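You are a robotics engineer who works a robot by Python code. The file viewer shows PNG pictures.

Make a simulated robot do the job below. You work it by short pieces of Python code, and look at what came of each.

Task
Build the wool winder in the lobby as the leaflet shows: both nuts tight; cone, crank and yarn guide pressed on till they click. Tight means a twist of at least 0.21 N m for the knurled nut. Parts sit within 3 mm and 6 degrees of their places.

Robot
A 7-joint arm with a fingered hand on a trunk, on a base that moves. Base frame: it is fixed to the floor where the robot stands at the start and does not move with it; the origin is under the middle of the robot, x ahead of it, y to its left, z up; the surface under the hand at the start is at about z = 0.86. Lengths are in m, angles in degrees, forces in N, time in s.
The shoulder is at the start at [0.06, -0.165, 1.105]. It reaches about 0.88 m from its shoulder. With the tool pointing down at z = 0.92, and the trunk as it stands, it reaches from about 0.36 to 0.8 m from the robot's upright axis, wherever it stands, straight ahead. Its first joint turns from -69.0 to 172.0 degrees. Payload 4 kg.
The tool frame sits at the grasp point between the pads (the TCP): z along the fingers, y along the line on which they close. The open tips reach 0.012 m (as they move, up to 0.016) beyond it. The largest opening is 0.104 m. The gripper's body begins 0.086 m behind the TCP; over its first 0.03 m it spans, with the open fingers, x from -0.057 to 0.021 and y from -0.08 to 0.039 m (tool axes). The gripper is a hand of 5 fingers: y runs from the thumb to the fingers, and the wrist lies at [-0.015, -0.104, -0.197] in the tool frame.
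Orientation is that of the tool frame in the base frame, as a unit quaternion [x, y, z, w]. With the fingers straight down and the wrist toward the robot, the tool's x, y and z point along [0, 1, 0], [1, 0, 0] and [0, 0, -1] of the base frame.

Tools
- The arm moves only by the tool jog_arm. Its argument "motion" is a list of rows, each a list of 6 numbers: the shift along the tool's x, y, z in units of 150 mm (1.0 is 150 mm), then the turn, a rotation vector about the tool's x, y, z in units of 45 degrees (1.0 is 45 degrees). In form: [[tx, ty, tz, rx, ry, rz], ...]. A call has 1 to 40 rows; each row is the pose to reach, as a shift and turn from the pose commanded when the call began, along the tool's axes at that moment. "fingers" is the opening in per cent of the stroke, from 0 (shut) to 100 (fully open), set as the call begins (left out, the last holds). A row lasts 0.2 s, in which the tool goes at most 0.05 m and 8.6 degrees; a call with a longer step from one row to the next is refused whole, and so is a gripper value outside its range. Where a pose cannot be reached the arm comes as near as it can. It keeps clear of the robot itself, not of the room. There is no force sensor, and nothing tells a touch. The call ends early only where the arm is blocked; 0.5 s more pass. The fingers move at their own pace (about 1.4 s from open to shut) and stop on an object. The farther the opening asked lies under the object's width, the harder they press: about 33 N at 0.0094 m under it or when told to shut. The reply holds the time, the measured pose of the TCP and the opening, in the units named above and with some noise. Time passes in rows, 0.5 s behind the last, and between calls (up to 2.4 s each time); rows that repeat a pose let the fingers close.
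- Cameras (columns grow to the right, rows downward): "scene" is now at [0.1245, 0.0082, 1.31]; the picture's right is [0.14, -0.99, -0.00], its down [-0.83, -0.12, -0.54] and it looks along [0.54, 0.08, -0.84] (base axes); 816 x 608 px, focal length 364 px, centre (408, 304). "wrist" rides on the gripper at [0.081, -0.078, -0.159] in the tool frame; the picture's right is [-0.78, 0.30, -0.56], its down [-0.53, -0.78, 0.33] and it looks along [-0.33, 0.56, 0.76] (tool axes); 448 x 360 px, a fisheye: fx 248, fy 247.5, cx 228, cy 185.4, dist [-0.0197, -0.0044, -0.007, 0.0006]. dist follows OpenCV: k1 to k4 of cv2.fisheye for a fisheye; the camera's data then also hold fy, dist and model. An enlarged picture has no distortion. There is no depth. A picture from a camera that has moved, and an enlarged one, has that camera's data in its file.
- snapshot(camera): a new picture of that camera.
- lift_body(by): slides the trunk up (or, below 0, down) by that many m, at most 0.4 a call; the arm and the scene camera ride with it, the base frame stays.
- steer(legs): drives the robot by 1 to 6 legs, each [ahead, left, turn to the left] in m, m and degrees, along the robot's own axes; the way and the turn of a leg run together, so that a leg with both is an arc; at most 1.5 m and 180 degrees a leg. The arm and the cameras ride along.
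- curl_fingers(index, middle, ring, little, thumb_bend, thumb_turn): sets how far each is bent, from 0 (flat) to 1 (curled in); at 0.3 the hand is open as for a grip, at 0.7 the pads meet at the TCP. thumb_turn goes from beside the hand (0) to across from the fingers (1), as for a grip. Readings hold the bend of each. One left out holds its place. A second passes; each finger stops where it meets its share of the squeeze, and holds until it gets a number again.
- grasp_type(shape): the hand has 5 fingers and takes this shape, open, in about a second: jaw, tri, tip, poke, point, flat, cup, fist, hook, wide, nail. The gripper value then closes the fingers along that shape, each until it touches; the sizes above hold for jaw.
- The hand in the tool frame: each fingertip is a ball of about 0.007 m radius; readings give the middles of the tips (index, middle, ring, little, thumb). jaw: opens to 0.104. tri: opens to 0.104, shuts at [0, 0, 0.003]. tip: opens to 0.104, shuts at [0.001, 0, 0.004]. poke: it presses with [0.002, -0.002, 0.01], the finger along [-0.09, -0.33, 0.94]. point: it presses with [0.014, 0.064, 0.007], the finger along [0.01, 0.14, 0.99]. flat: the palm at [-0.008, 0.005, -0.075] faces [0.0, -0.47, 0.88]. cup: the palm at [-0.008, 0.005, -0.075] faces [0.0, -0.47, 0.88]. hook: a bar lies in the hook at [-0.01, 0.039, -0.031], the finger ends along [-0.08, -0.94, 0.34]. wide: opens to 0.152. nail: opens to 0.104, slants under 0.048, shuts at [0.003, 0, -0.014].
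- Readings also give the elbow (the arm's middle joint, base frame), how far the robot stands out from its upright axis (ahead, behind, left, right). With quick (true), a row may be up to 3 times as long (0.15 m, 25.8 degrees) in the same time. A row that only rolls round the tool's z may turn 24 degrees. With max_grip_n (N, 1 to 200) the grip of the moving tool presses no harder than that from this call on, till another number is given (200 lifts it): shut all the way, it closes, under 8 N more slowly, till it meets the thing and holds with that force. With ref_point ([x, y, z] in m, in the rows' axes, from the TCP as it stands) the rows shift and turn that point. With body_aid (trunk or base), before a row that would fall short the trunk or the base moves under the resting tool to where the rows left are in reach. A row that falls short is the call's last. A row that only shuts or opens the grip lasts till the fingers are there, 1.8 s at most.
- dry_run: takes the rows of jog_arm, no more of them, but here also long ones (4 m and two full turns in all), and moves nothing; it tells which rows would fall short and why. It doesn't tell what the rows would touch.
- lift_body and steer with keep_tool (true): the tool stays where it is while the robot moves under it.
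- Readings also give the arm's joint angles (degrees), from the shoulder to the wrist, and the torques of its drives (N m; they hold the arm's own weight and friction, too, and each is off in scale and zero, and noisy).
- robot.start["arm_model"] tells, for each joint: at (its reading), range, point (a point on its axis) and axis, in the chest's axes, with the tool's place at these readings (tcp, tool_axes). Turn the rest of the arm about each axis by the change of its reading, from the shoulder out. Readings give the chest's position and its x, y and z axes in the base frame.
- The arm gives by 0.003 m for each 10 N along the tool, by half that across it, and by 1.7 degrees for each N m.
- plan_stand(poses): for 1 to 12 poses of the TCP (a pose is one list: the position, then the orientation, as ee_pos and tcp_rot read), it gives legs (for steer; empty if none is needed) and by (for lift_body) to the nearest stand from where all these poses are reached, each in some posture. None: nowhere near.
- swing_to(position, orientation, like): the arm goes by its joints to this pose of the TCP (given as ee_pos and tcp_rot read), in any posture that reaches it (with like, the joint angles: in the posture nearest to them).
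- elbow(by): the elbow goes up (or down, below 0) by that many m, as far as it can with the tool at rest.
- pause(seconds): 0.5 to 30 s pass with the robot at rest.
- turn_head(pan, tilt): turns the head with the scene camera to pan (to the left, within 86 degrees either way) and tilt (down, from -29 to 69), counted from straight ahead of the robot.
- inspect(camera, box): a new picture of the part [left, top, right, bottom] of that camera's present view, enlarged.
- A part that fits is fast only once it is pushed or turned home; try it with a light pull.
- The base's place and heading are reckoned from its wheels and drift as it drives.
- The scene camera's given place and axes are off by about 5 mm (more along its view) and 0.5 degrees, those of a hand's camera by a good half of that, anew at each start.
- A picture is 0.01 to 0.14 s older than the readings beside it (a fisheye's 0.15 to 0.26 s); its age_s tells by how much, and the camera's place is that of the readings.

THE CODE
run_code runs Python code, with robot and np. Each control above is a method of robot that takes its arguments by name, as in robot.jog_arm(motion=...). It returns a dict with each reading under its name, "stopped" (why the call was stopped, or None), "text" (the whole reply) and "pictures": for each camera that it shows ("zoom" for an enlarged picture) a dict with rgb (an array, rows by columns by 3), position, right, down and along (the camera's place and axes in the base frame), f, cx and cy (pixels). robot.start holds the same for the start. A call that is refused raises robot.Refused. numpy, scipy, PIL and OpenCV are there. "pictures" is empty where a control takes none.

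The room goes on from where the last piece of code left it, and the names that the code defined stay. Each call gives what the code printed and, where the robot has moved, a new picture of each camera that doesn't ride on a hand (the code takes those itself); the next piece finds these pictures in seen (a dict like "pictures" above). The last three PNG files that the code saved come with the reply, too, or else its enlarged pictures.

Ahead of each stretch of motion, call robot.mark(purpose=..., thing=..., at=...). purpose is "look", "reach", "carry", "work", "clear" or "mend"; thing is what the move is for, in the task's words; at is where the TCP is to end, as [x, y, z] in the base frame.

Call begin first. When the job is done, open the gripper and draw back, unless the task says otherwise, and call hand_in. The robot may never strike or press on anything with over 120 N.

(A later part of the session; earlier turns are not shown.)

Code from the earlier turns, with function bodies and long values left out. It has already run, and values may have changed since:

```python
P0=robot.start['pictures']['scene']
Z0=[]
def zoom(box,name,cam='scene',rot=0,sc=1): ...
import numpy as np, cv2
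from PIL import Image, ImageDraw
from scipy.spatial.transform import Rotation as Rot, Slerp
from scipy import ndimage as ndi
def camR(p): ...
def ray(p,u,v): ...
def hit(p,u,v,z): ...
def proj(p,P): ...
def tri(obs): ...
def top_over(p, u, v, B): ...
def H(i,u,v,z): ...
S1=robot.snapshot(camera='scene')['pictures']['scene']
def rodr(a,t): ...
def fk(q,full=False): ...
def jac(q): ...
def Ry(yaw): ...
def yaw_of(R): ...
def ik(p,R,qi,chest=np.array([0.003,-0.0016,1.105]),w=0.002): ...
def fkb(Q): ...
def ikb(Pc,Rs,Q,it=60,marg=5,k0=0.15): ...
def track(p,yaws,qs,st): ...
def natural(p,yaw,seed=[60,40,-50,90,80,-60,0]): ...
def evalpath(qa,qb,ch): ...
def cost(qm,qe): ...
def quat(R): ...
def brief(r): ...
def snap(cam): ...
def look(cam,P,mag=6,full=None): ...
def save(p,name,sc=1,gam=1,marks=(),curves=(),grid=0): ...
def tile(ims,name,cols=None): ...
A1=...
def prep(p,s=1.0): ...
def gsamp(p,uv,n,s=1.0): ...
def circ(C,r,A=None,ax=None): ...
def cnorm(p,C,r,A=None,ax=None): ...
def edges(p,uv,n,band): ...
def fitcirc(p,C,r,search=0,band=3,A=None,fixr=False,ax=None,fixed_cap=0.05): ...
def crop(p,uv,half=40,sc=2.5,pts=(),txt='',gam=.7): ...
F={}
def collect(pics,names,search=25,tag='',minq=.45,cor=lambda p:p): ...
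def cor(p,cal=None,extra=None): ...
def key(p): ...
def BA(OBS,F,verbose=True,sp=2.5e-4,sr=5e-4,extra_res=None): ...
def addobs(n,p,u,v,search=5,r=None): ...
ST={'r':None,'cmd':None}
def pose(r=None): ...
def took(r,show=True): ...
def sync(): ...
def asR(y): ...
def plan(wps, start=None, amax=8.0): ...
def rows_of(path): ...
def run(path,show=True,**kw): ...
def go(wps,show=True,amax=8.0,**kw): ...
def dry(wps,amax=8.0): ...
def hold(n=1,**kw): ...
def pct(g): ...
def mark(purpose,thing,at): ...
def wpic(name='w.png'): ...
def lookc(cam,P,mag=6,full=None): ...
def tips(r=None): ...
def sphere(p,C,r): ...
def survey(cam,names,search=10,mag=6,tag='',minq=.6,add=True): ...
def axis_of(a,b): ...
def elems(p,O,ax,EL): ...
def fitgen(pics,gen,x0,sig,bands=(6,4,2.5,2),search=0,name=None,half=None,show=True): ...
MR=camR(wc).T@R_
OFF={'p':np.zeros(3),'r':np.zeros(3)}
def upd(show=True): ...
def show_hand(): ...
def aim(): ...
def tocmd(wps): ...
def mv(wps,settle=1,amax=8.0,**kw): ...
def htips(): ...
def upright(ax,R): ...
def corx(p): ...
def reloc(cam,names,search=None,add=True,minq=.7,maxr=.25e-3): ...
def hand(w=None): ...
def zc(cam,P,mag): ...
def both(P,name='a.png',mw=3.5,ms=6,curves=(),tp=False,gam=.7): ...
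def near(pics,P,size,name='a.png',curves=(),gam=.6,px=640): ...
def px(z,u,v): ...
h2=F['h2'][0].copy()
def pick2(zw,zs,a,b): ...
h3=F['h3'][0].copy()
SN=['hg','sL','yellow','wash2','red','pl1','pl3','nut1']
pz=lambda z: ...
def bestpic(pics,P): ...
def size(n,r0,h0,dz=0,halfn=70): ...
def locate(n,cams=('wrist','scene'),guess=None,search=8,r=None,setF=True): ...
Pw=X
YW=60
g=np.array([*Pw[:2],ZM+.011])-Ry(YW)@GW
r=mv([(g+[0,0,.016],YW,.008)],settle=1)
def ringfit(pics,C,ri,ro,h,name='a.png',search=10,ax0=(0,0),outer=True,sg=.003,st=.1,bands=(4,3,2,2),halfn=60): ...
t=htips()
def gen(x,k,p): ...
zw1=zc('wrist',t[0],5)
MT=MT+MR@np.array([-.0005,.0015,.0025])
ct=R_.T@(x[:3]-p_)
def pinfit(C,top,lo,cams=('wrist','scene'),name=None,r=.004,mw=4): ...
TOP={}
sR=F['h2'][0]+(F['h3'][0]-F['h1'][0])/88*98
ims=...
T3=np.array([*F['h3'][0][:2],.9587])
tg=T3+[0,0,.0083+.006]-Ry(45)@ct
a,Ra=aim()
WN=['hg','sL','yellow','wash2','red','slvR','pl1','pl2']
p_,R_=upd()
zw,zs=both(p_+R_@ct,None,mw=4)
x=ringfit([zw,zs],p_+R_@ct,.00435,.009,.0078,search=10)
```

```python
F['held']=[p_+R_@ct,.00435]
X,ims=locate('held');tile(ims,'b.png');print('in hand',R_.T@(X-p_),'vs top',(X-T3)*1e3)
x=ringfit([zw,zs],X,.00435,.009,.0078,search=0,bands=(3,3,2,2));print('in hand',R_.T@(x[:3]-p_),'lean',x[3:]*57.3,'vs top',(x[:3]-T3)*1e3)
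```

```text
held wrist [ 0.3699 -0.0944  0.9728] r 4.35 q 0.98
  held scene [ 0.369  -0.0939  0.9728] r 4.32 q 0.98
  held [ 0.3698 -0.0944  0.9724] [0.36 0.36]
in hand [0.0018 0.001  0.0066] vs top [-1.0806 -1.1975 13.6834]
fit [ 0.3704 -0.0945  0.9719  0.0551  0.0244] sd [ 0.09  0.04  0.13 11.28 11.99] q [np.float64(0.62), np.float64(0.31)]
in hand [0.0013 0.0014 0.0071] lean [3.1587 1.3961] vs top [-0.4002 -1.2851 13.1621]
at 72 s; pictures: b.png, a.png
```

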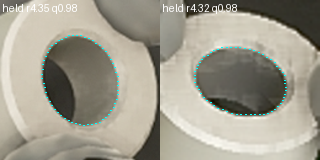

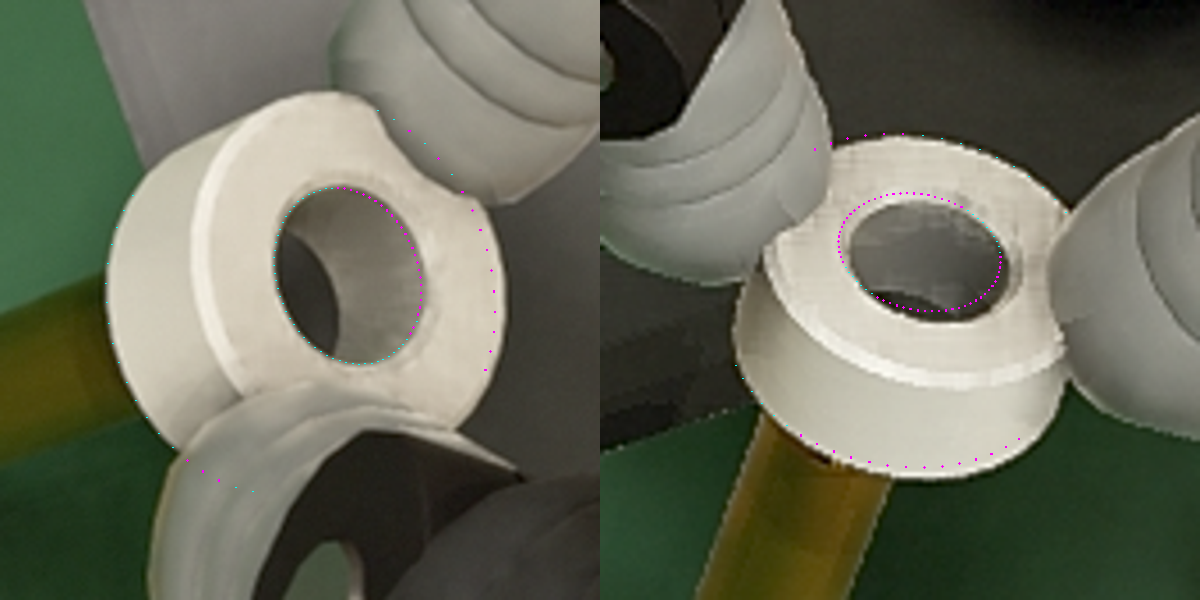

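```python
def rest(wn=None,sn=None,t=.5,add=False):
    if t: took(robot.pause(seconds=t),False)
    return reloc('wrist',wn or WN,add=add)+reloc('scene',sn or SN,add=False)
rest();p_,R_=upd()
F['held']=[p_+R_@ct,.00435]
X,ims=locate('held');print('in hand',R_.T@(X-p_),'vs top',(X-T3)*1e3)
zw,zs=both(X,None,mw=4)
x=ringfit([zw,zs],X,.00435,.009,.0078,search=0,bands=(3,3,2,2));print('in hand',R_.T@(x[:3]-p_),'lean',x[3:]*57.3,'vs top',(x[:3]-T3)*1e3)
```

```text
wrist reloc [-0.3  0.4  0.3 -3.6 -0.  -0.9] {'hg': 0.04, 'yellow': 0.03, 'wash2': 0.1, 'red': 0.02, 'slvR': 0.0, 'pl1': 0.08}
scene reloc [-0.  -0.1 -0.   0.  -0.  -0. ] {'hg': 0.02, 'sL': 0.01, 'yellow': 0.02, 'wash2': 0.06, 'red': 0.04, 'pl1': 0.02, 'pl3': 0.02, 'nut1': 0.01}
hand [ 0.3706 -0.0965  0.9781] yaw 45.14 down [0.06 0.02] off [-0.5 -1.  -1.7] [-0.01 -0.26  0.14]
  held wrist [ 0.3701 -0.0945  0.972 ] r 4.36 q 1.00
  held scene [ 0.3702 -0.095   0.972 ] r 4.34 q 1.00
  held [ 0.3697 -0.0945  0.9727] [0.05 0.05]
in hand [0.002  0.0007 0.0054] vs top [-1.1227 -1.3405 14.0067]
fit [ 0.3697 -0.0946  0.9727  0.0091  0.0225] sd [ 0.06  0.03  0.08  9.31 11.52] q [np.float64(0.89), np.float64(0.98)]
in hand [0.002  0.0007 0.0055] lean [0.5213 1.2888] vs top [-1.1054 -1.3828 13.9817]
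at 73 s; pictures: scene, a.png
```

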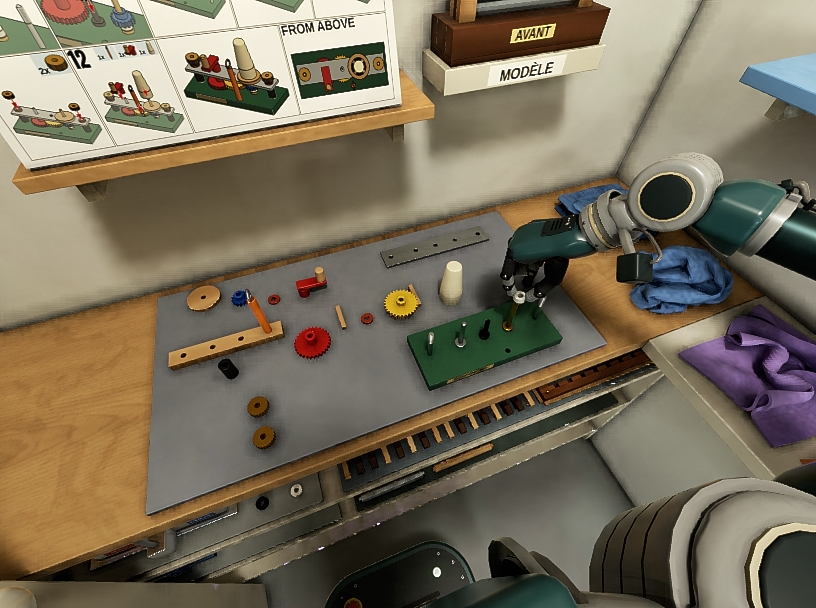

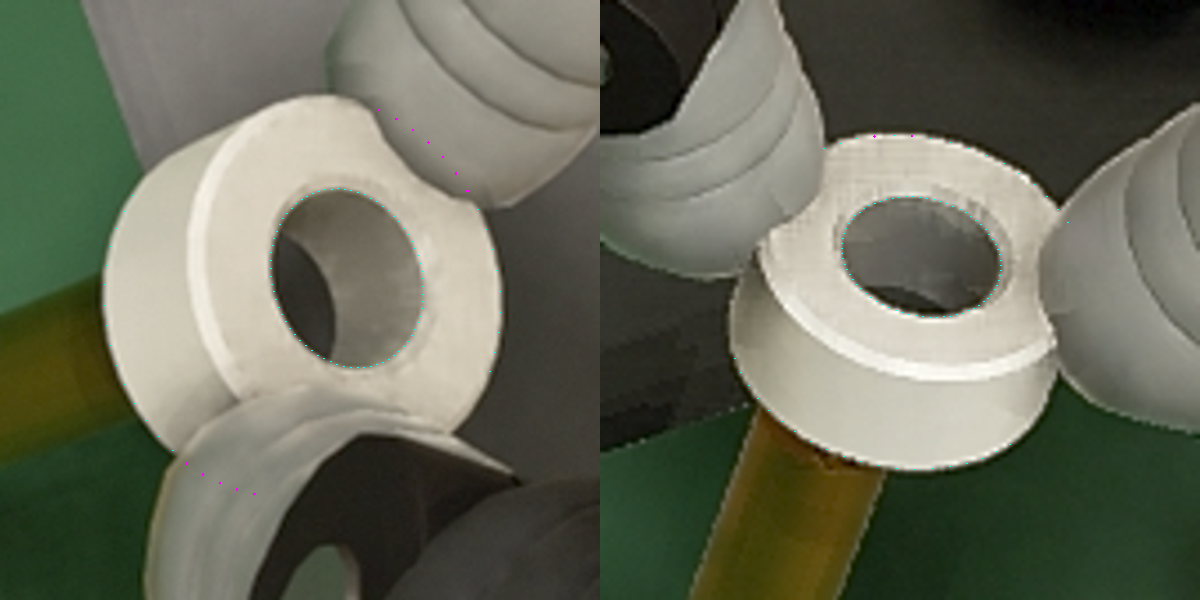

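```python
def thread(C,ax,T,h,depth,level=1.0,slow=.002,fast=.008,gap=.003,R=None,**kw):
    """C: centre of the held part's top hole, h: its length below that, T: top of the pin. Goes down till C is `depth` under T."""
    p_,R_=hand();ct=R_.T@(C-ax*h-p_)
    Rn=R if R is not None else (R_ if level==0 or np.hypot(ax[0],ax[1])<.01 else Rot.from_rotvec(level*Rot.from_matrix(upright(ax,R_)@R_.T).as_rotvec()).as_matrix()@R_)
    pz=lambda z:np.array([T[0],T[1],T[2]+z])-Rn@ct
    z0=(C-ax*h)[2]-T[2];w=[(pz(min(gap,z0)),Rn,.003),(pz(max(-.004,-depth-h)),Rn,slow)]
    if -depth-h<-.004: w.append((pz(-depth-h),Rn,fast))
    r=mv(w,amax=1.5,settle=0,**kw);return R_.T@(C-p_)
T3=np.array([.3708,-.0933,.9586])
mark('carry','white spacer',T3+[0,0,-.024])
ct=thread(x[:3],axis_of(x[3],x[4]),T3,.0083,.03,level=0)
rest(t=0);p_,R_=show_hand();print(ST['r']['fingertips'])
zw,zs=both(p_,'a.png',mw=3,curves=[circ(p_+R_@ct,.009),circ(T3,.003)])
```

```text
t 74.8 pos [0.371, -0.095, 0.9355] yaw 45.2 tilt 0.16 gap 0.0104 stop None 
   q [85.9, 97.9, -96.4, 121.8, 101.9, -47.1, -28.7] elbow [0.0122, -0.2897, 1.1895] chest [-0.0202, 0.2112, 1.1873]
wrist reloc [ 1.5 -2.6 -2.5 -3.2  0.3 -1.2] {'hg': 0.06, 'sL': 0.13, 'yellow': 0.06, 'wash2': 0.15, 'red': 0.07, 'slvR': 0.01, 'pl1': 0.07}
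scene reloc [ 0. -0. -0. -0.  0.  0.] {'hg': 0.02, 'sL': 0.01, 'yellow': 0.03, 'wash2': 0.06, 'red': 0.05, 'pl1': 0.01, 'pl3': 0.01, 'nut1': 0.01}
hand [ 0.373  -0.0949  0.9392] yaw 45.14 down [0.01 0.03] vs aim [1.2 0.2 5.1] tq [4.09, 0.96, 7.1, 0.03, 0.18, 0.61, -0.01]
[[0.0003, 0.0133, 0.0035], [-0.009, -0.0013, -0.059], [-0.0253, -0.0047, -0.0643], [-0.0367, -0.0058, -0.0702], [-0.0003, -0.0137, 0.0032]]
at 75 s; pictures: scene, a.png
```

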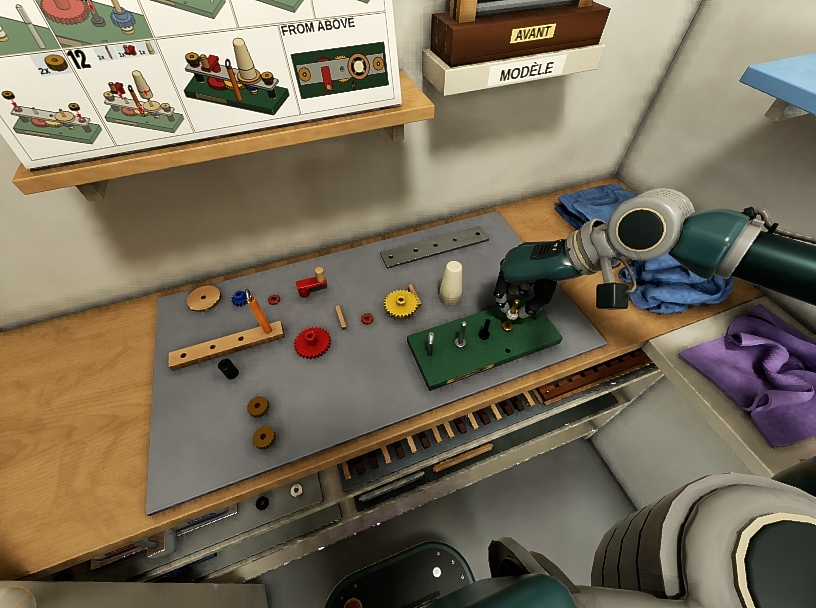

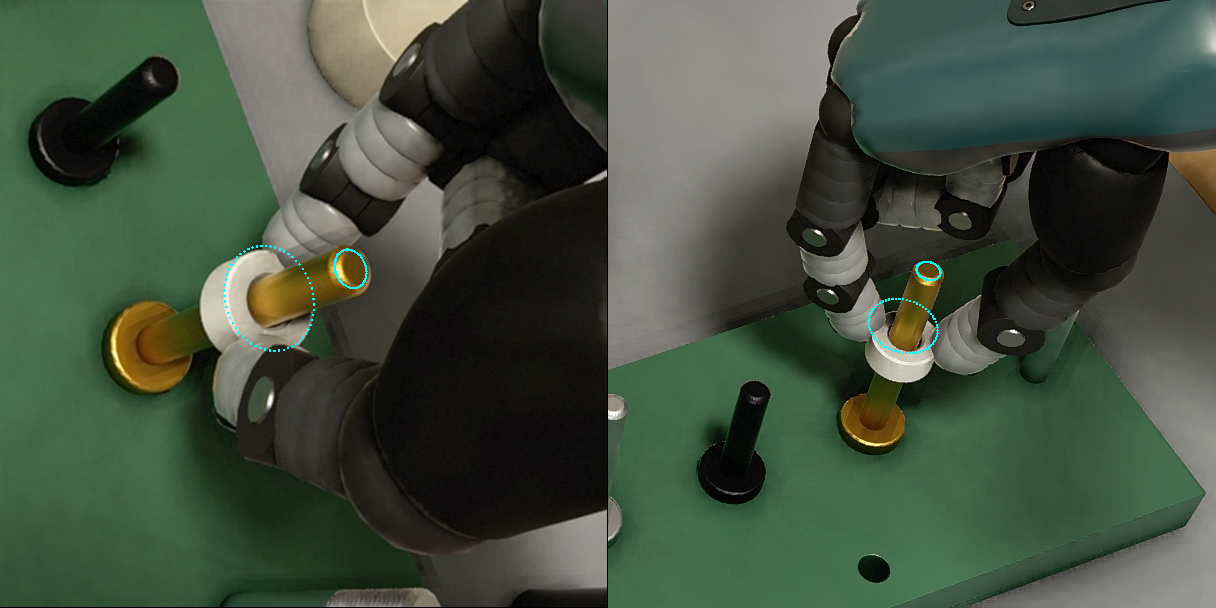

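```python
a,Ra=aim()
mark('clear','white spacer',a+[0,0,.05])
hold(1,fingers=pct(.031),show=False)
GT=np.array([.0006,.0005,0])
Pg=F['red'][0].copy();g=np.array([*Pg[:2],.8935])-Ry(45)@GT
mark('reach','red gear',g)
OFF['p']=np.array([0,-.0002,-.0005]);OFF['r']=np.zeros(3)
mv([(a+[0,0,.06],45,.03,.02),([g[0]-.02,g[1]-.03,.985],45,.05,.05),(g+[0,0,.03],45,.03),(g+[0,0,.02],45,.008)],settle=0)
tile(rest(['red','rk','nut1','nut2','slvL','wash2','wash1','yellow']),'c.png',8);upd()
zw,zs=both(Pg+[0,0,.01],tp=True,mw=3,curves=[circ(Pg,.009)])
z2=zc('scene',h2+[0,0,.03],6)
save(z2,'b.png',1.3,.7,curves=[circ(h3+[0,0,.013],.009)]+[circ(F[n][0]+[0,0,h],.003) for n,h in(('h1',.058),('h2',.0413),('h3',.072))]);
```

```text
t 79.3 pos [0.4632, 0.2213, 0.914] yaw 45.2 tilt 0.26 gap 0.0303 stop None 
   q [84.8, 42.4, -98.4, 117.5, 57.4, -50.9, 41.0] elbow [0.3015, -0.1633, 1.1634] chest [-0.0176, 0.2132, 1.1911]
wrist reloc [-0.9 -0.5 -0.3  1.4  1.8  2.2] {'red': 0.07, 'rk': 0.19, 'nut1': 0.06, 'nut2': 0.1, 'slvL': 0.13, 'wash2': 0.13}
scene reloc [ 0. -0.  0. -0.  0.  0.] {'hg': 0.02, 'sL': 0.03, 'wash2': 0.04, 'red': 0.03, 'nut1': 0.02}
hand [0.4628 0.2223 0.9147] yaw 45.16 down [0.15 0.07] off [-0.1  0.   0.7] [ 0.07 -0.15  0.16]
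at 80 s; pictures: scene, c.png, a.png, b.png
```

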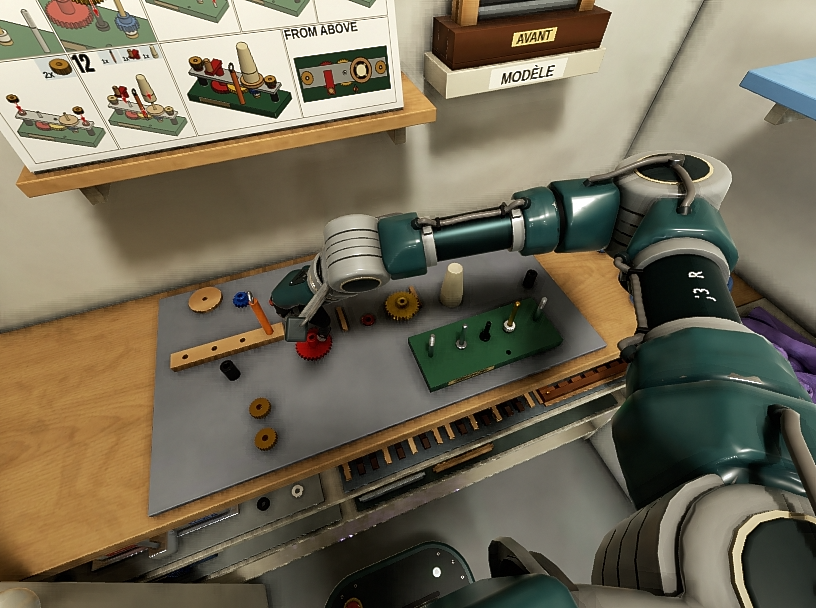

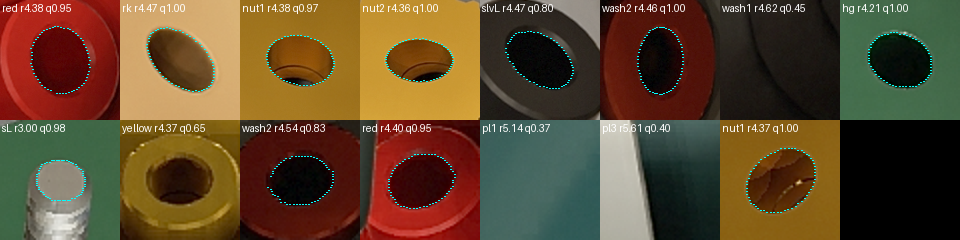

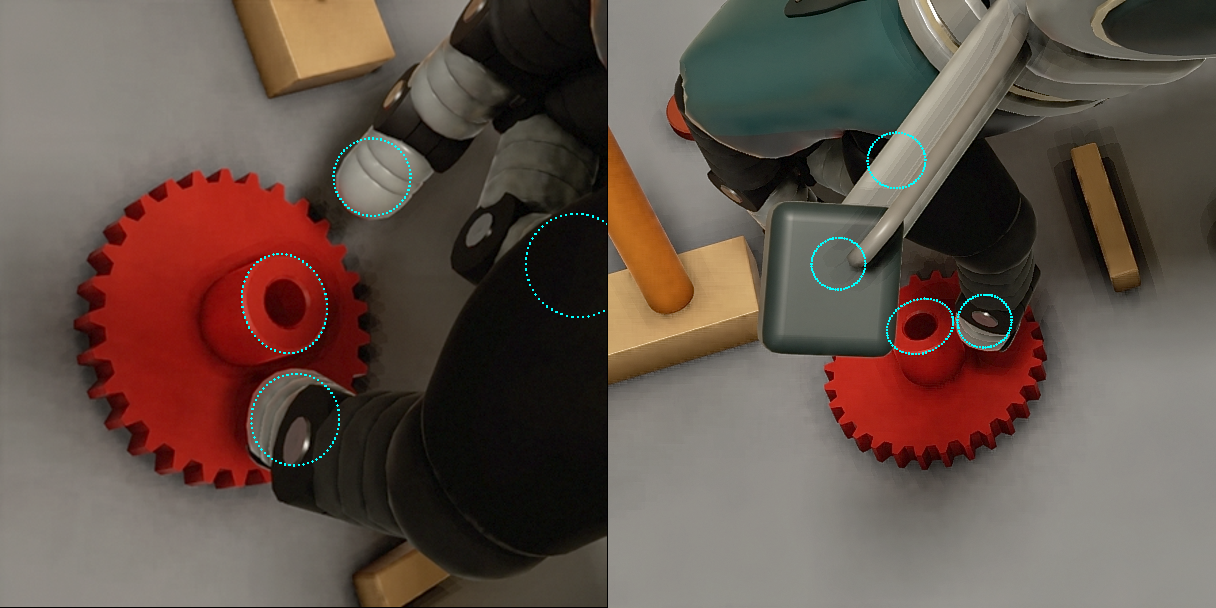

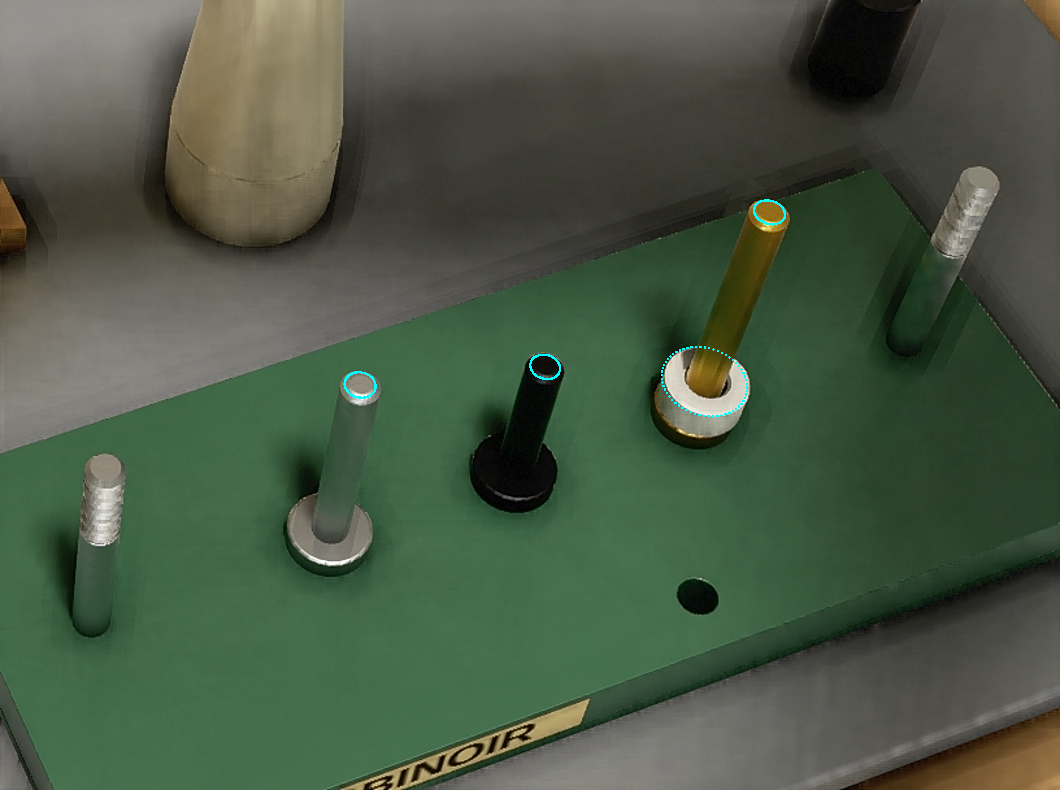

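```python
mv([(g+[0,0,.003],45,.012),(g,45,.003)],settle=0,show=False)
r=hold(1,fingers=0,max_grip_n=12);ft=np.array(r['fingertips']);print(ft[[0,4]]);assert ft[0,1]-ft[4,1]>.024
ct=np.array([.0006,.0005,-.0005])
T1=np.array([.3692,-.0053,.9447]);tg=T1+[0,0,.0253+.006]-Ry(45)@ct
mark('carry','red gear',tg)
mv([(g+[0,0,.008],45,.008),(g+[-.01,-.02,.1],45,.03,.04),(tg+[0,0,.018],45,.04,.02),(tg+[0,0,.003],45,.012),(tg,45,.003)],settle=0);print(ST['r']['fingertips'])
WN=['hg','sL','yellow','wash2','slvR','pl1','pl2','nut1','nut2'];SN=['hg','sL','yellow','wash2','pl1','pl3','nut1']
rest();p_,R_=upd()
F['held']=[p_+R_@ct,.00435]
X,ims=locate('held',search=14);print('in hand',R_.T@(X-p_),'vs top',(X-T1)*1e3)
zw,zs=both(X-[0,0,.015],None,mw=2.6);near([zw,zs],X-[0,0,.015],.085,'a.png');tile(ims,'b.png')
```

```text
t 82.3 pos [0.4639, 0.2213, 0.8923] yaw 45.2 tilt 0.16 gap 0.0134 stop None 
   q [81.9, 42.0, -99.1, 116.3, 54.1, -49.4, 41.5] elbow [0.3015, -0.1598, 1.1501] chest [-0.0175, 0.2132, 1.1911]
[[ 0.0012  0.0135  0.0036]
 [-0.0004 -0.0132  0.0027]]
t 85.3 pos [0.3699, -0.0065, 0.9738] yaw 44.7 tilt 0.36 gap 0.0115 stop None 
   q [91.3, 90.5, -95.1, 133.0, 88.9, -50.6, -2.6] elbow [0.058, -0.2888, 1.1891] chest [-0.0191, 0.2111, 1.1905]
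[[0.0012, 0.0135, 0.0036], [-0.0076, -0.0009, -0.0575], [-0.0248, -0.0054, -0.0639], [-0.0373, -0.0059, -0.0698], [0.0002, -0.0143, 0.0032]]
wrist reloc [ 0.4  0.  -1.  -0.9 -0.6  0.9] {'hg': 0.03, 'sL': 0.01, 'yellow': 0.01, 'wash2': 0.04, 'slvR': 0.01, 'nut1': 0.12, 'nut2': 0.09}
scene reloc [-0.   0.   0.  -0.   0.1 -0. ] {'hg': 0.02, 'sL': 0.01, 'yellow': 0.02, 'wash2': 0.1, 'pl1': 0.02, 'pl3': 0.03, 'nut1': 0.03}
hand [ 0.3698 -0.0065  0.974 ] yaw 44.69 down [-0.12 -0.23] off [ 0.4 -0.4 -0.7] [-0.16 -0.03 -0.15]
  held wrist [ 0.3697 -0.0044  0.9745] r 4.38 q 0.93
  held scene [ 0.3697 -0.0049  0.9745] r 4.38 q 0.98
  held [ 0.3689 -0.0044  0.9757] [0.04 0.04]
in hand [ 0.0021  0.0008 -0.0017] vs top [-0.2627  0.8644 30.9661]
at 86 s; pictures: scene, a.png, b.png
```

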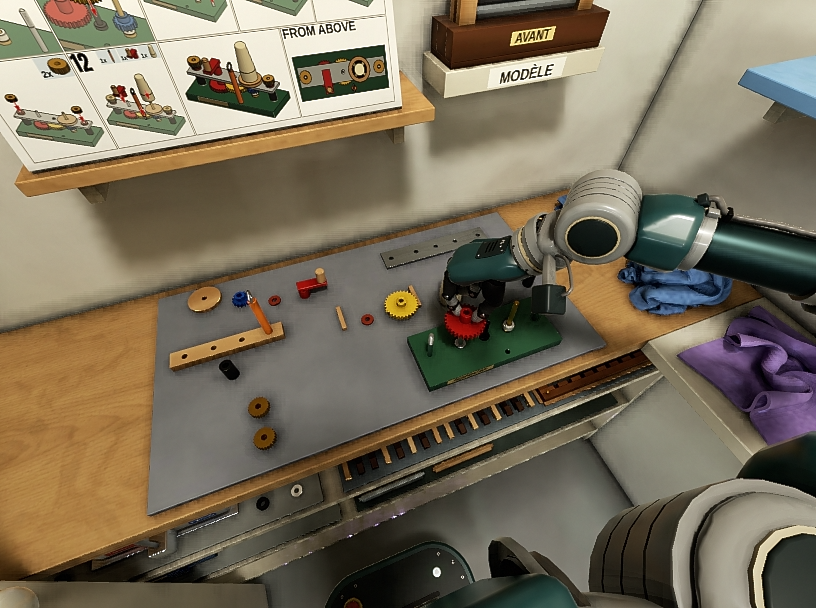

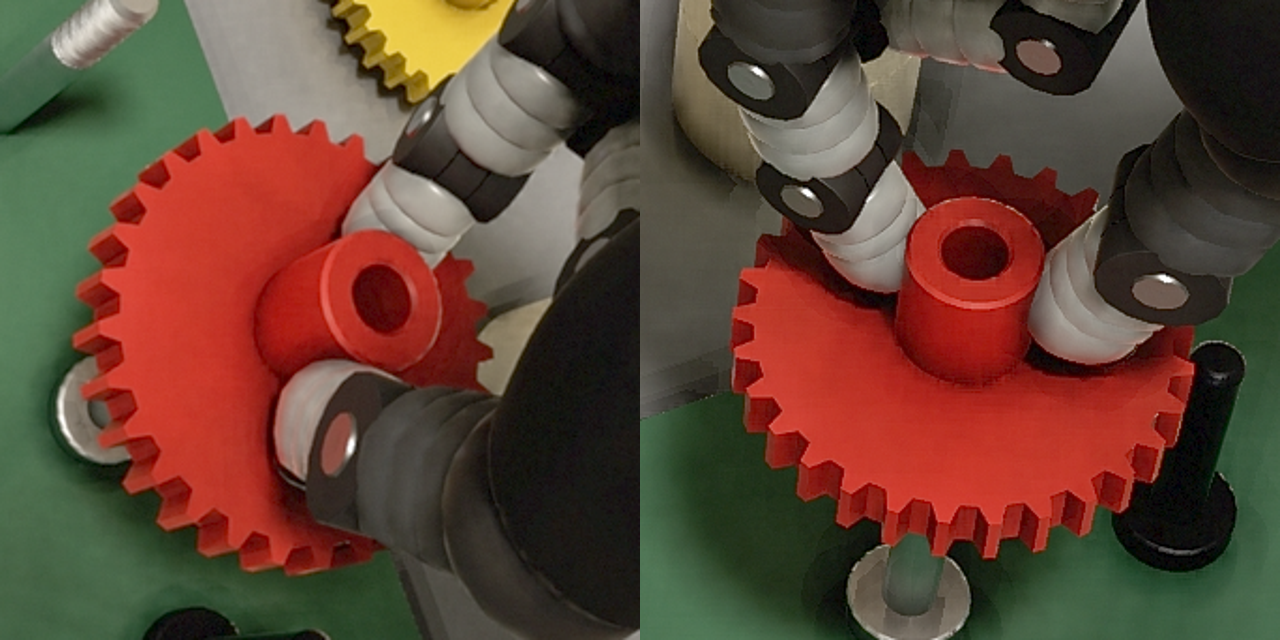

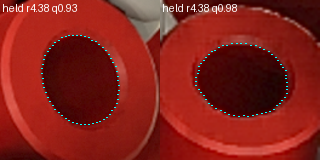

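```python
lib11=r'''
def gear_el(p,O,ax,N,ph,ro,rr,wt,wr,z=0,mask=None):
    e1=np.array([1.,0,0]);e1=e1-ax*(e1@ax);e1/=np.linalg.norm(e1);e2=np.cross(ax,e1)
    A=[];B=[]
    for k in range(N):
        a=ph+2*np.pi*k/N;u=np.cos(a)*e1+np.sin(a)*e2;v=np.cross(ax,u);c=O+ax*z
        tl,tr,rl,rr_=c+ro*u+wt*v,c+ro*u-wt*v,c+rr*u+wr*v,c+rr*u-wr*v
        for P,Q,fs in ((tl,tr,(.5,)),(tl,rl,(.3,.65)),(tr,rr_,(.3,.65))):
            for f in fs: A.append(P+(Q-P)*f);B.append(P+(Q-P)*(f+.05))
    uv=proj(p,np.array(A));t=proj(p,np.array(B))-uv;t/=np.linalg.norm(t,axis=1)[:,None];n=np.c_[t[:,1],-t[:,0]]
    if mask is not None: m=np.repeat(mask,5);uv,n=uv[m],n[m]
    return uv,n
def gear_phase(pics,O,ax,N,dims,mask=None):
    phs=np.linspace(0,2*np.pi/N,36,endpoint=False)
    sc=[sum(np.sqrt(np.minimum(gsamp(p,*gear_el(p,O,ax,N,ph,*dims,mask=mask)),.05)).mean() for p in pics) for ph in phs]
    return phs[int(np.argmax(sc))],np.array(sc)
'''
open('lib11.py','w').write(lib11);exec(lib11)
UP=np.array([0,0,1.]);GD={};ims=[]
for n,N,ro,dz in (('red',30,.0315,-.0172),('yellow',30,.0315,-.0083),('blue',14,.0158,-.0085)):
    C=F[n][0]+[0,0,dz];pics=[bestpic(Z0,C),bestpic(A1,C)];d=(ro,ro-.0038,.0008,.0019)
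    ph,sc=gear_phase(pics,C,UP,N,d)
    gen=lambda x,k,p:gear_el(p,x[:3],UP,N,x[3],*x[4:8])
    x,im=fitgen(pics,gen,[*C,ph,*d],[.001]*3+[.05]+[.001]*4,bands=(3,3,2,2));ims.append(im[1]);GD[n]=x;print(n,x[:3]-F[n][0],np.degrees(x[3]))
tile(ims[:3:2],'a.png')
```

```text
fit [0.4639 0.2231 0.8767 0.1152 0.0312 0.0278 0.0009 0.0021] sd [0.13 0.06 0.16 1.17 0.09 0.95 0.09 0.31] q [np.float64(0.5), np.float64(0.56)]
red [ 0.0011  0.0002 -0.0174] 6.5979743157044135
fit [0.4819 0.0572 0.8857 0.1478 0.0311 0.0278 0.0009 0.0021] sd [0.16 0.04 0.19 1.36 0.09 0.92 0.1  0.41] q [np.float64(0.55), np.float64(0.48)]
yellow [-0.0011 -0.0001 -0.0083] 8.470699579819716
fit [0.6028 0.3304 0.8764 0.3418 0.0158 0.0121 0.0009 0.0022] sd [0.31 0.17 0.28 6.   0.12 0.92 0.21 0.44] q [np.float64(0.44), np.float64(0.44)]
blue [-0.0003  0.0007 -0.0086] 19.585516350083616
at 86 s; pictures: a.png
```

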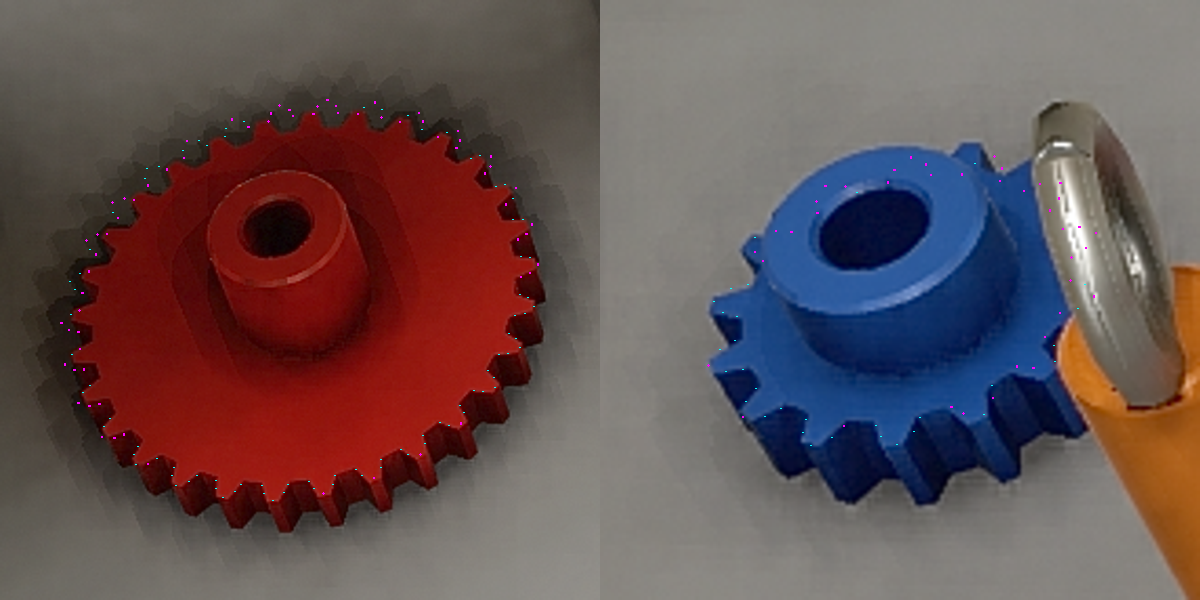

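```python
def rect(p,C,size,n=600,ax=None,gam=.7):
    e1=np.array([1.,0,0]);e2=np.array([0,1.,0])
    if ax is not None: e1=e1-ax*(e1@ax);e1/=np.linalg.norm(e1);e2=np.cross(ax,e1)
    s=(np.arange(n)+.5-n/2)*size/n;P=C-s[:,None,None]*e1-s[None,:,None]*e2;uv=proj(p,P).astype(np.float32)-.5
    return Image.fromarray((255*(cv2.remap(p['rgb'],uv[...,0],uv[...,1],cv2.INTER_CUBIC)/255.)**gam).astype(np.uint8))
def rings(im,size,rs):
    d=ImageDraw.Draw(im);n=im.width
    for r in rs:
        for a in np.radians(np.arange(0,360,3)): d.point([n/2+r/size*n*np.cos(a),n/2+r/size*n*np.sin(a)],fill=(0,255,255))
    return im
ims=[]
for n,dz,s_,rs in (('red',-.0173,.07,[.027,.030]),('yellow',-.0083,.07,[.027,.030]),('blue',-.0086,.04,[.013,.016])):
    C=F[n][0]+[0,0,dz];p=bestpic(Z0,C);ims.append(rings(rect(p,C,s_,500),s_,rs))
    for r in rs[1]-np.array([.001,.002]):
        uv=proj(p,circ(C,r,np.arange(0,360,.5)));v=np.stack([ndi.map_coordinates(p['rgb'][...,k].astype(float),[uv[:,1]-.5,uv[:,0]-.5],order=1) for k in range(3)],1)
        f_=np.abs(np.fft.rfft(v-v.mean(0),axis=0)).sum(1);print(n,np.argsort(-f_[8:60])[:4]+8)
tile(ims,'a.png')
```

```text
red [29 28 30 27]
red [29 28 30 27]
yellow [29 58 28 30]
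yellow [29 58 28 30]
blue [14 15 11  8]
blue [15 14 13 17]
at 86 s; pictures: a.png
```

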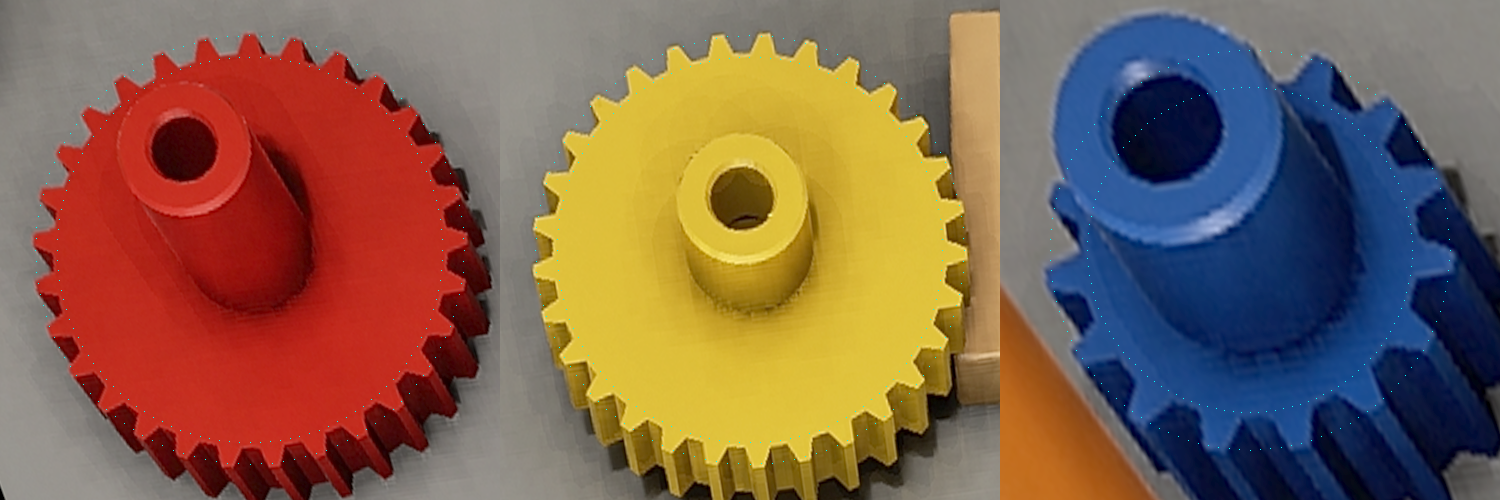

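```python
for n,N,ro,dz in (('red',29,.0303,-.0173),('yellow',29,.0303,-.0083),('blue',15,.0163,-.0086)):
    C=F[n][0]+[0,0,dz];pics=[bestpic(Z0,C),bestpic(A1,C)];d=(ro,ro-.003,.0008,.0018)
    ph,sc=gear_phase(pics,C,UP,N,d)
    gen=lambda x,k,p:gear_el(p,x[:3],UP,N,x[3],x[4],x[4]-.003,x[5],x[6])
    x,im=fitgen(pics,gen,[*C,ph,d[0],d[2],d[3]],[.001]*3+[.05]+[.001]*3,bands=(3,3,2,2));GD[n]=x;print(n,x[:3]-F[n][0],np.degrees(x[3]))
DIM={n:(GD[n][4],GD[n][4]-.003,GD[n][5],GD[n][6]) for n in GD};NT=dict(red=29,yellow=29,blue=15);DZ={n:GD[n][2]-F[n][0][2] for n in GD}
def gearfit(n,pics,X,name='a.png',ax0=(0,0)):
    N=NT[n];d=DIM[n];a0=axis_of(*ax0);best=None
    for a in np.arange(-.06,.061,.02):
        for b in np.arange(-.06,.061,.02):
            ax=axis_of(ax0[0]+a,ax0[1]+b);phs=np.linspace(0,2*np.pi/N,14,endpoint=False)
            for ph in phs:
                sc=sum(np.sqrt(np.minimum(gsamp(p,*gear_el(p,X,ax,N,ph,*d,z=DZ[n])),.05)).mean() for p in pics)
                if best is None or sc>best[0]: best=(sc,ax0[0]+a,ax0[1]+b,ph)
    def gen(x,k,p):
        ax=axis_of(x[3],x[4]);a=gear_el(p,x[:3],ax,N,x[5],*d,z=DZ[n]);b=elems(p,x[:3],ax,[('c',.00435,0,0,180,1.2)])
        return np.r_[a[0],b[0]],np.r_[a[1],b[1]]
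    x,_=fitgen(pics,gen,[*X,*best[1:]],[.001]*3+[.05]*3,bands=(3,3,2,2),name=name)
    print('lean',(x[3:5]*57.3).round(2),'phase %.2f'%np.degrees(x[5]));return x
x=gearfit('red',[zw,zs],X)
ax=axis_of(x[3],x[4]);print('bottom vs top',(x[:3]-ax*.0253-T1)*1e3)
```

```text
fit [0.4629 0.2229 0.8766 0.0031 0.0304 0.0009 0.0018] sd [0.09 0.04 0.12 0.83 0.05 0.07 0.08] q [np.float64(0.95), np.float64(0.99)]
red [-0.      0.     -0.0175] 0.17710879980268995
fit [0.4831 0.0573 0.8856 0.1483 0.0304 0.0008 0.0019] sd [0.11 0.03 0.14 0.82 0.05 0.07 0.08] q [np.float64(0.99), np.float64(1.0)]
yellow [-0.     -0.     -0.0083] 8.495170804740312
fit [0.6031 0.3297 0.8766 0.0447 0.0164 0.0009 0.0018] sd [0.22 0.13 0.21 3.32 0.09 0.13 0.14] q [np.float64(0.8), np.float64(0.64)]
blue [-0.     -0.     -0.0085] 2.5598505603099135
fit [ 0.369  -0.0045  0.9756  0.0106  0.0276  0.0196] sd [0.07 0.04 0.1  2.02 2.1  1.13] q [np.float64(0.82), np.float64(0.84)]
lean [0.61 1.58] phase 1.12
bottom vs top [-0.477   0.1234  5.6286]
at 86 s; pictures: a.png
```

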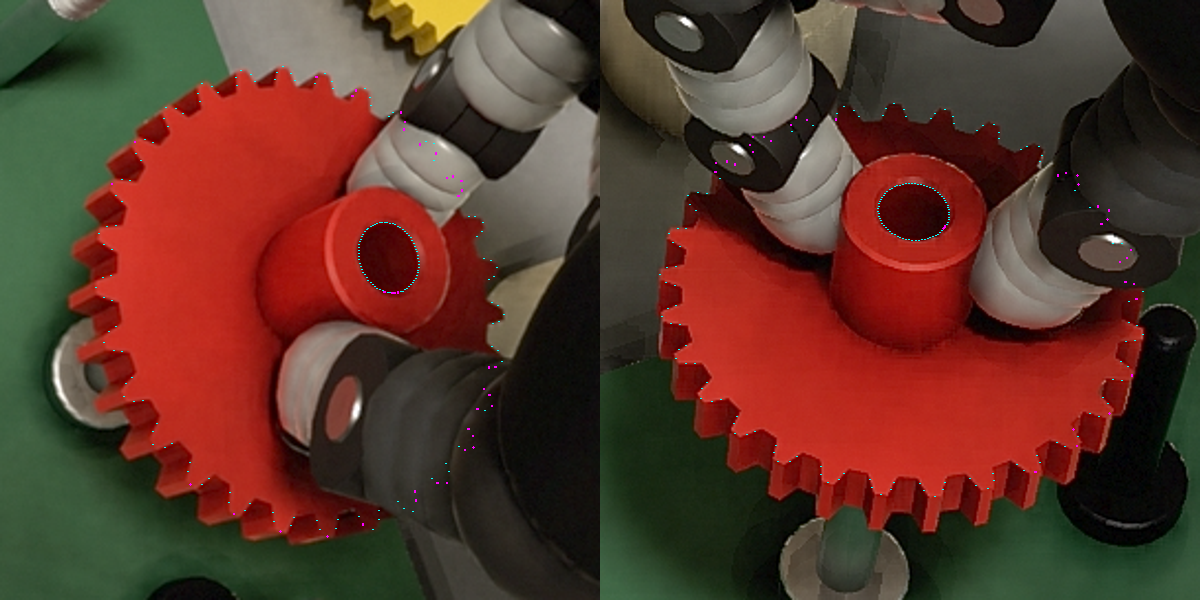

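```python
mark('carry','red gear',T1+[0,0,-.029])
ct=thread(x[:3],ax,T1,.0253,.0275,fast=.006)
rest();p_,R_=show_hand();print(ST['r']['fingertips'])
zw,zs=both(p_+[0,0,-.005],'a.png',mw=2.6,curves=[circ(T1+[0,0,-.0287],.009),circ(T1,.003)])
```

```text
t 88.7 pos [0.3688, -0.0079, 0.9151] yaw 44.8 tilt 1.64 gap 0.0105 stop None 
   q [83.7, 89.8, -100.4, 130.8, 82.3, -39.3, -4.1] elbow [0.0622, -0.2908, 1.1845] chest [-0.0191, 0.2111, 1.1905]
wrist reloc [-1.  -1.1 -0.5 -2.6  0.1  0. ] {'hg': 0.01, 'sL': 0.06, 'yellow': 0.04, 'wash2': 0.02, 'slvR': 0.02, 'nut1': 0.06, 'nut2': 0.05}
scene reloc [ 0. -0. -0.  0.  0.  0.] {'hg': 0.02, 'sL': 0.02, 'yellow': 0.02, 'wash2': 0.08, 'pl1': 0.02, 'pl3': 0.03, 'nut1': 0.02}
hand [ 0.3697 -0.0073  0.9158] yaw 44.73 down [0.37 1.48] vs aim [-0.3 -0.   0.2] tq [6.06, 1.31, 6.79, 0.78, -0.19, 0.65, 0.0]
[[0.0012, 0.0135, 0.0036], [-0.0076, -0.0009, -0.0575], [-0.0252, -0.0051, -0.0635], [-0.0373, -0.0059, -0.0698], [0.0016, -0.0145, 0.0027]]
at 89 s; pictures: scene, a.png
```

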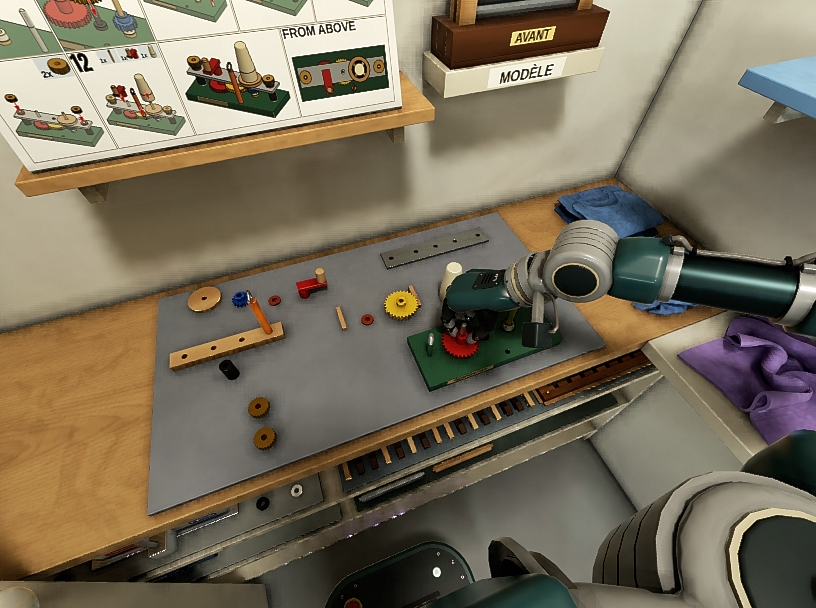

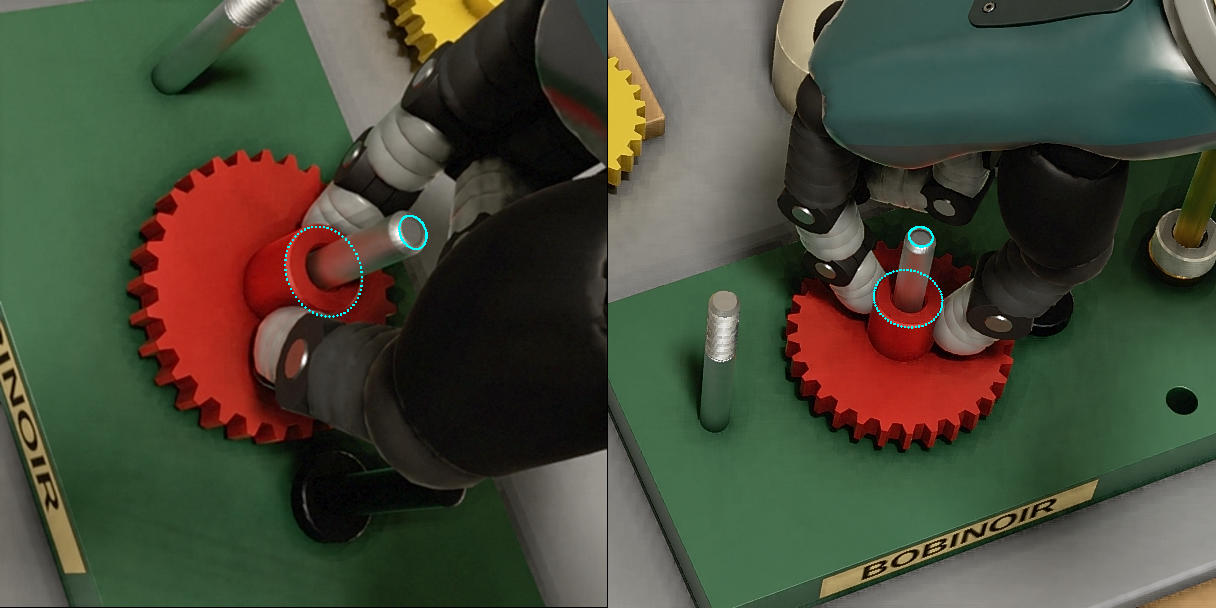

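```python
S1['cam']='scene';S1['pre']=True;P0['cam']='scene';P0['pre']=True
SF=snap('scene')
a=crop(S1,(150,445),50,5);b=crop(S1,(460,450),50,5)
z1=corx(dict(robot.inspect(camera='scene',box=[0,140,136,242])['pictures']['zoom'],cam='scene'));z2=corx(dict(robot.inspect(camera='scene',box=[360,60,496,162])['pictures']['zoom'],cam='scene'))
tile([a,b],'a.png');tile([save(z1,None,.75),save(z2,None,.75)],'b.png')
p_,R_=hand();Wp=p_+R_@[-.015,-.104,-.197];z3=zc('scene',Wp,3)
save(z3,'c.png',1,.7,curves=[sphere(z3,Wp,.05),sphere(z3,Wp,.06)]);
```

```text
at 89 s; pictures: a.png, b.png, c.png
```

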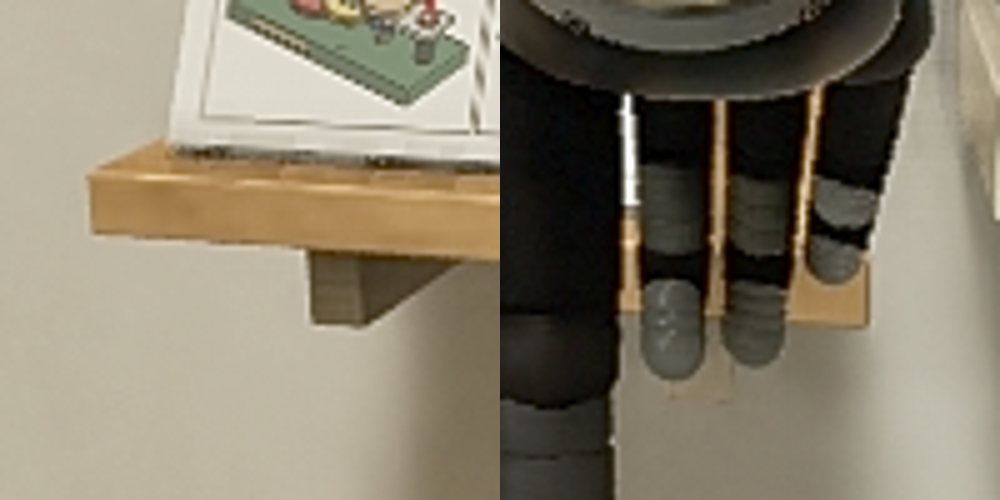

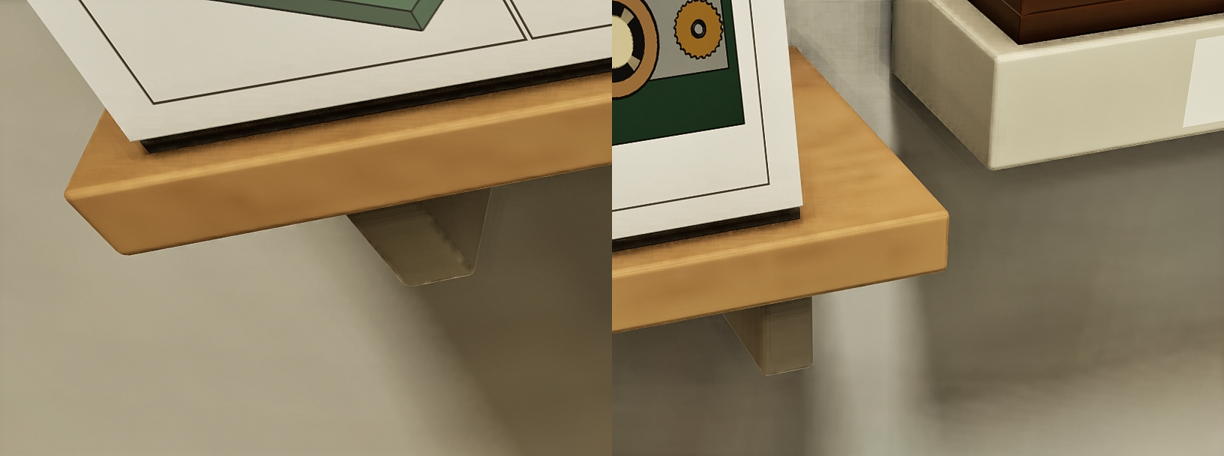

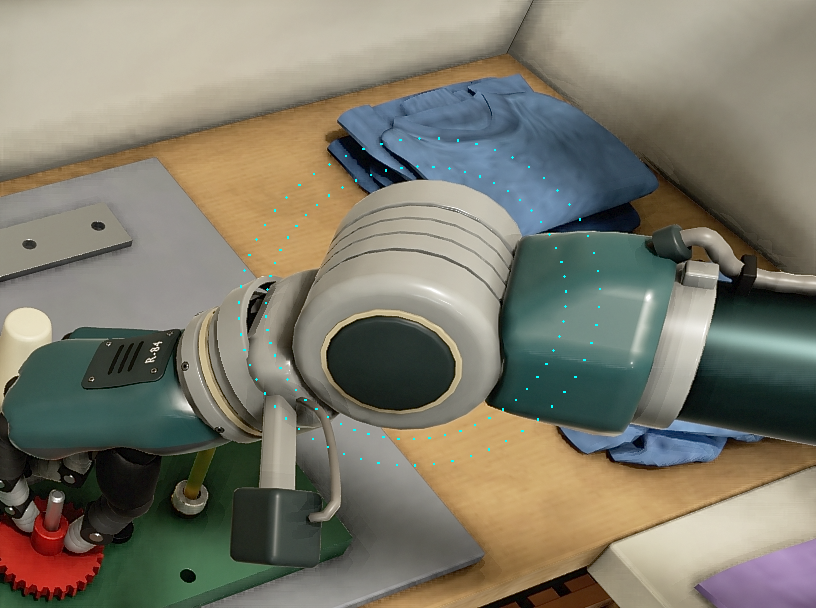

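```python
c1=cor(S1)
print('left bottom',tri([(c1,100+92/5,395+234/5),(z1,125/.75,255/.75)]))
print('right bottom',tri([(c1,410+367/5,400+325/5),(z2,(946-612)/.75,268/.75)]))
print('bracket',tri([(c1,100+313/5,395+325/5),(z1,408/.75,286/.75)]))
print('bracket R',tri([(c1,410+172/5,400+401/5),(z2,(766-612)/.75,376/.75)]))
print('washboard shelf',tri([(c1,510,445),(z2,(993-612)/.75,169/.75)]))
```

```text
left bottom (array([0.5533, 0.4539, 1.1632]), array([0.0002, 0.0002]))
right bottom (array([ 0.5642, -0.0236,  1.1621]), array([0.0005, 0.0005]))
bracket (array([0.5907, 0.4249, 1.1201]), array([0., 0.]))
bracket R (array([0.6019, 0.0233, 1.1169]), array([0.0002, 0.0002]))
washboard shelf (array([ 0.613 , -0.0602,  1.1655]), array([0., 0.]))
at 89 s; pictures: none, as the robot has not moved
```

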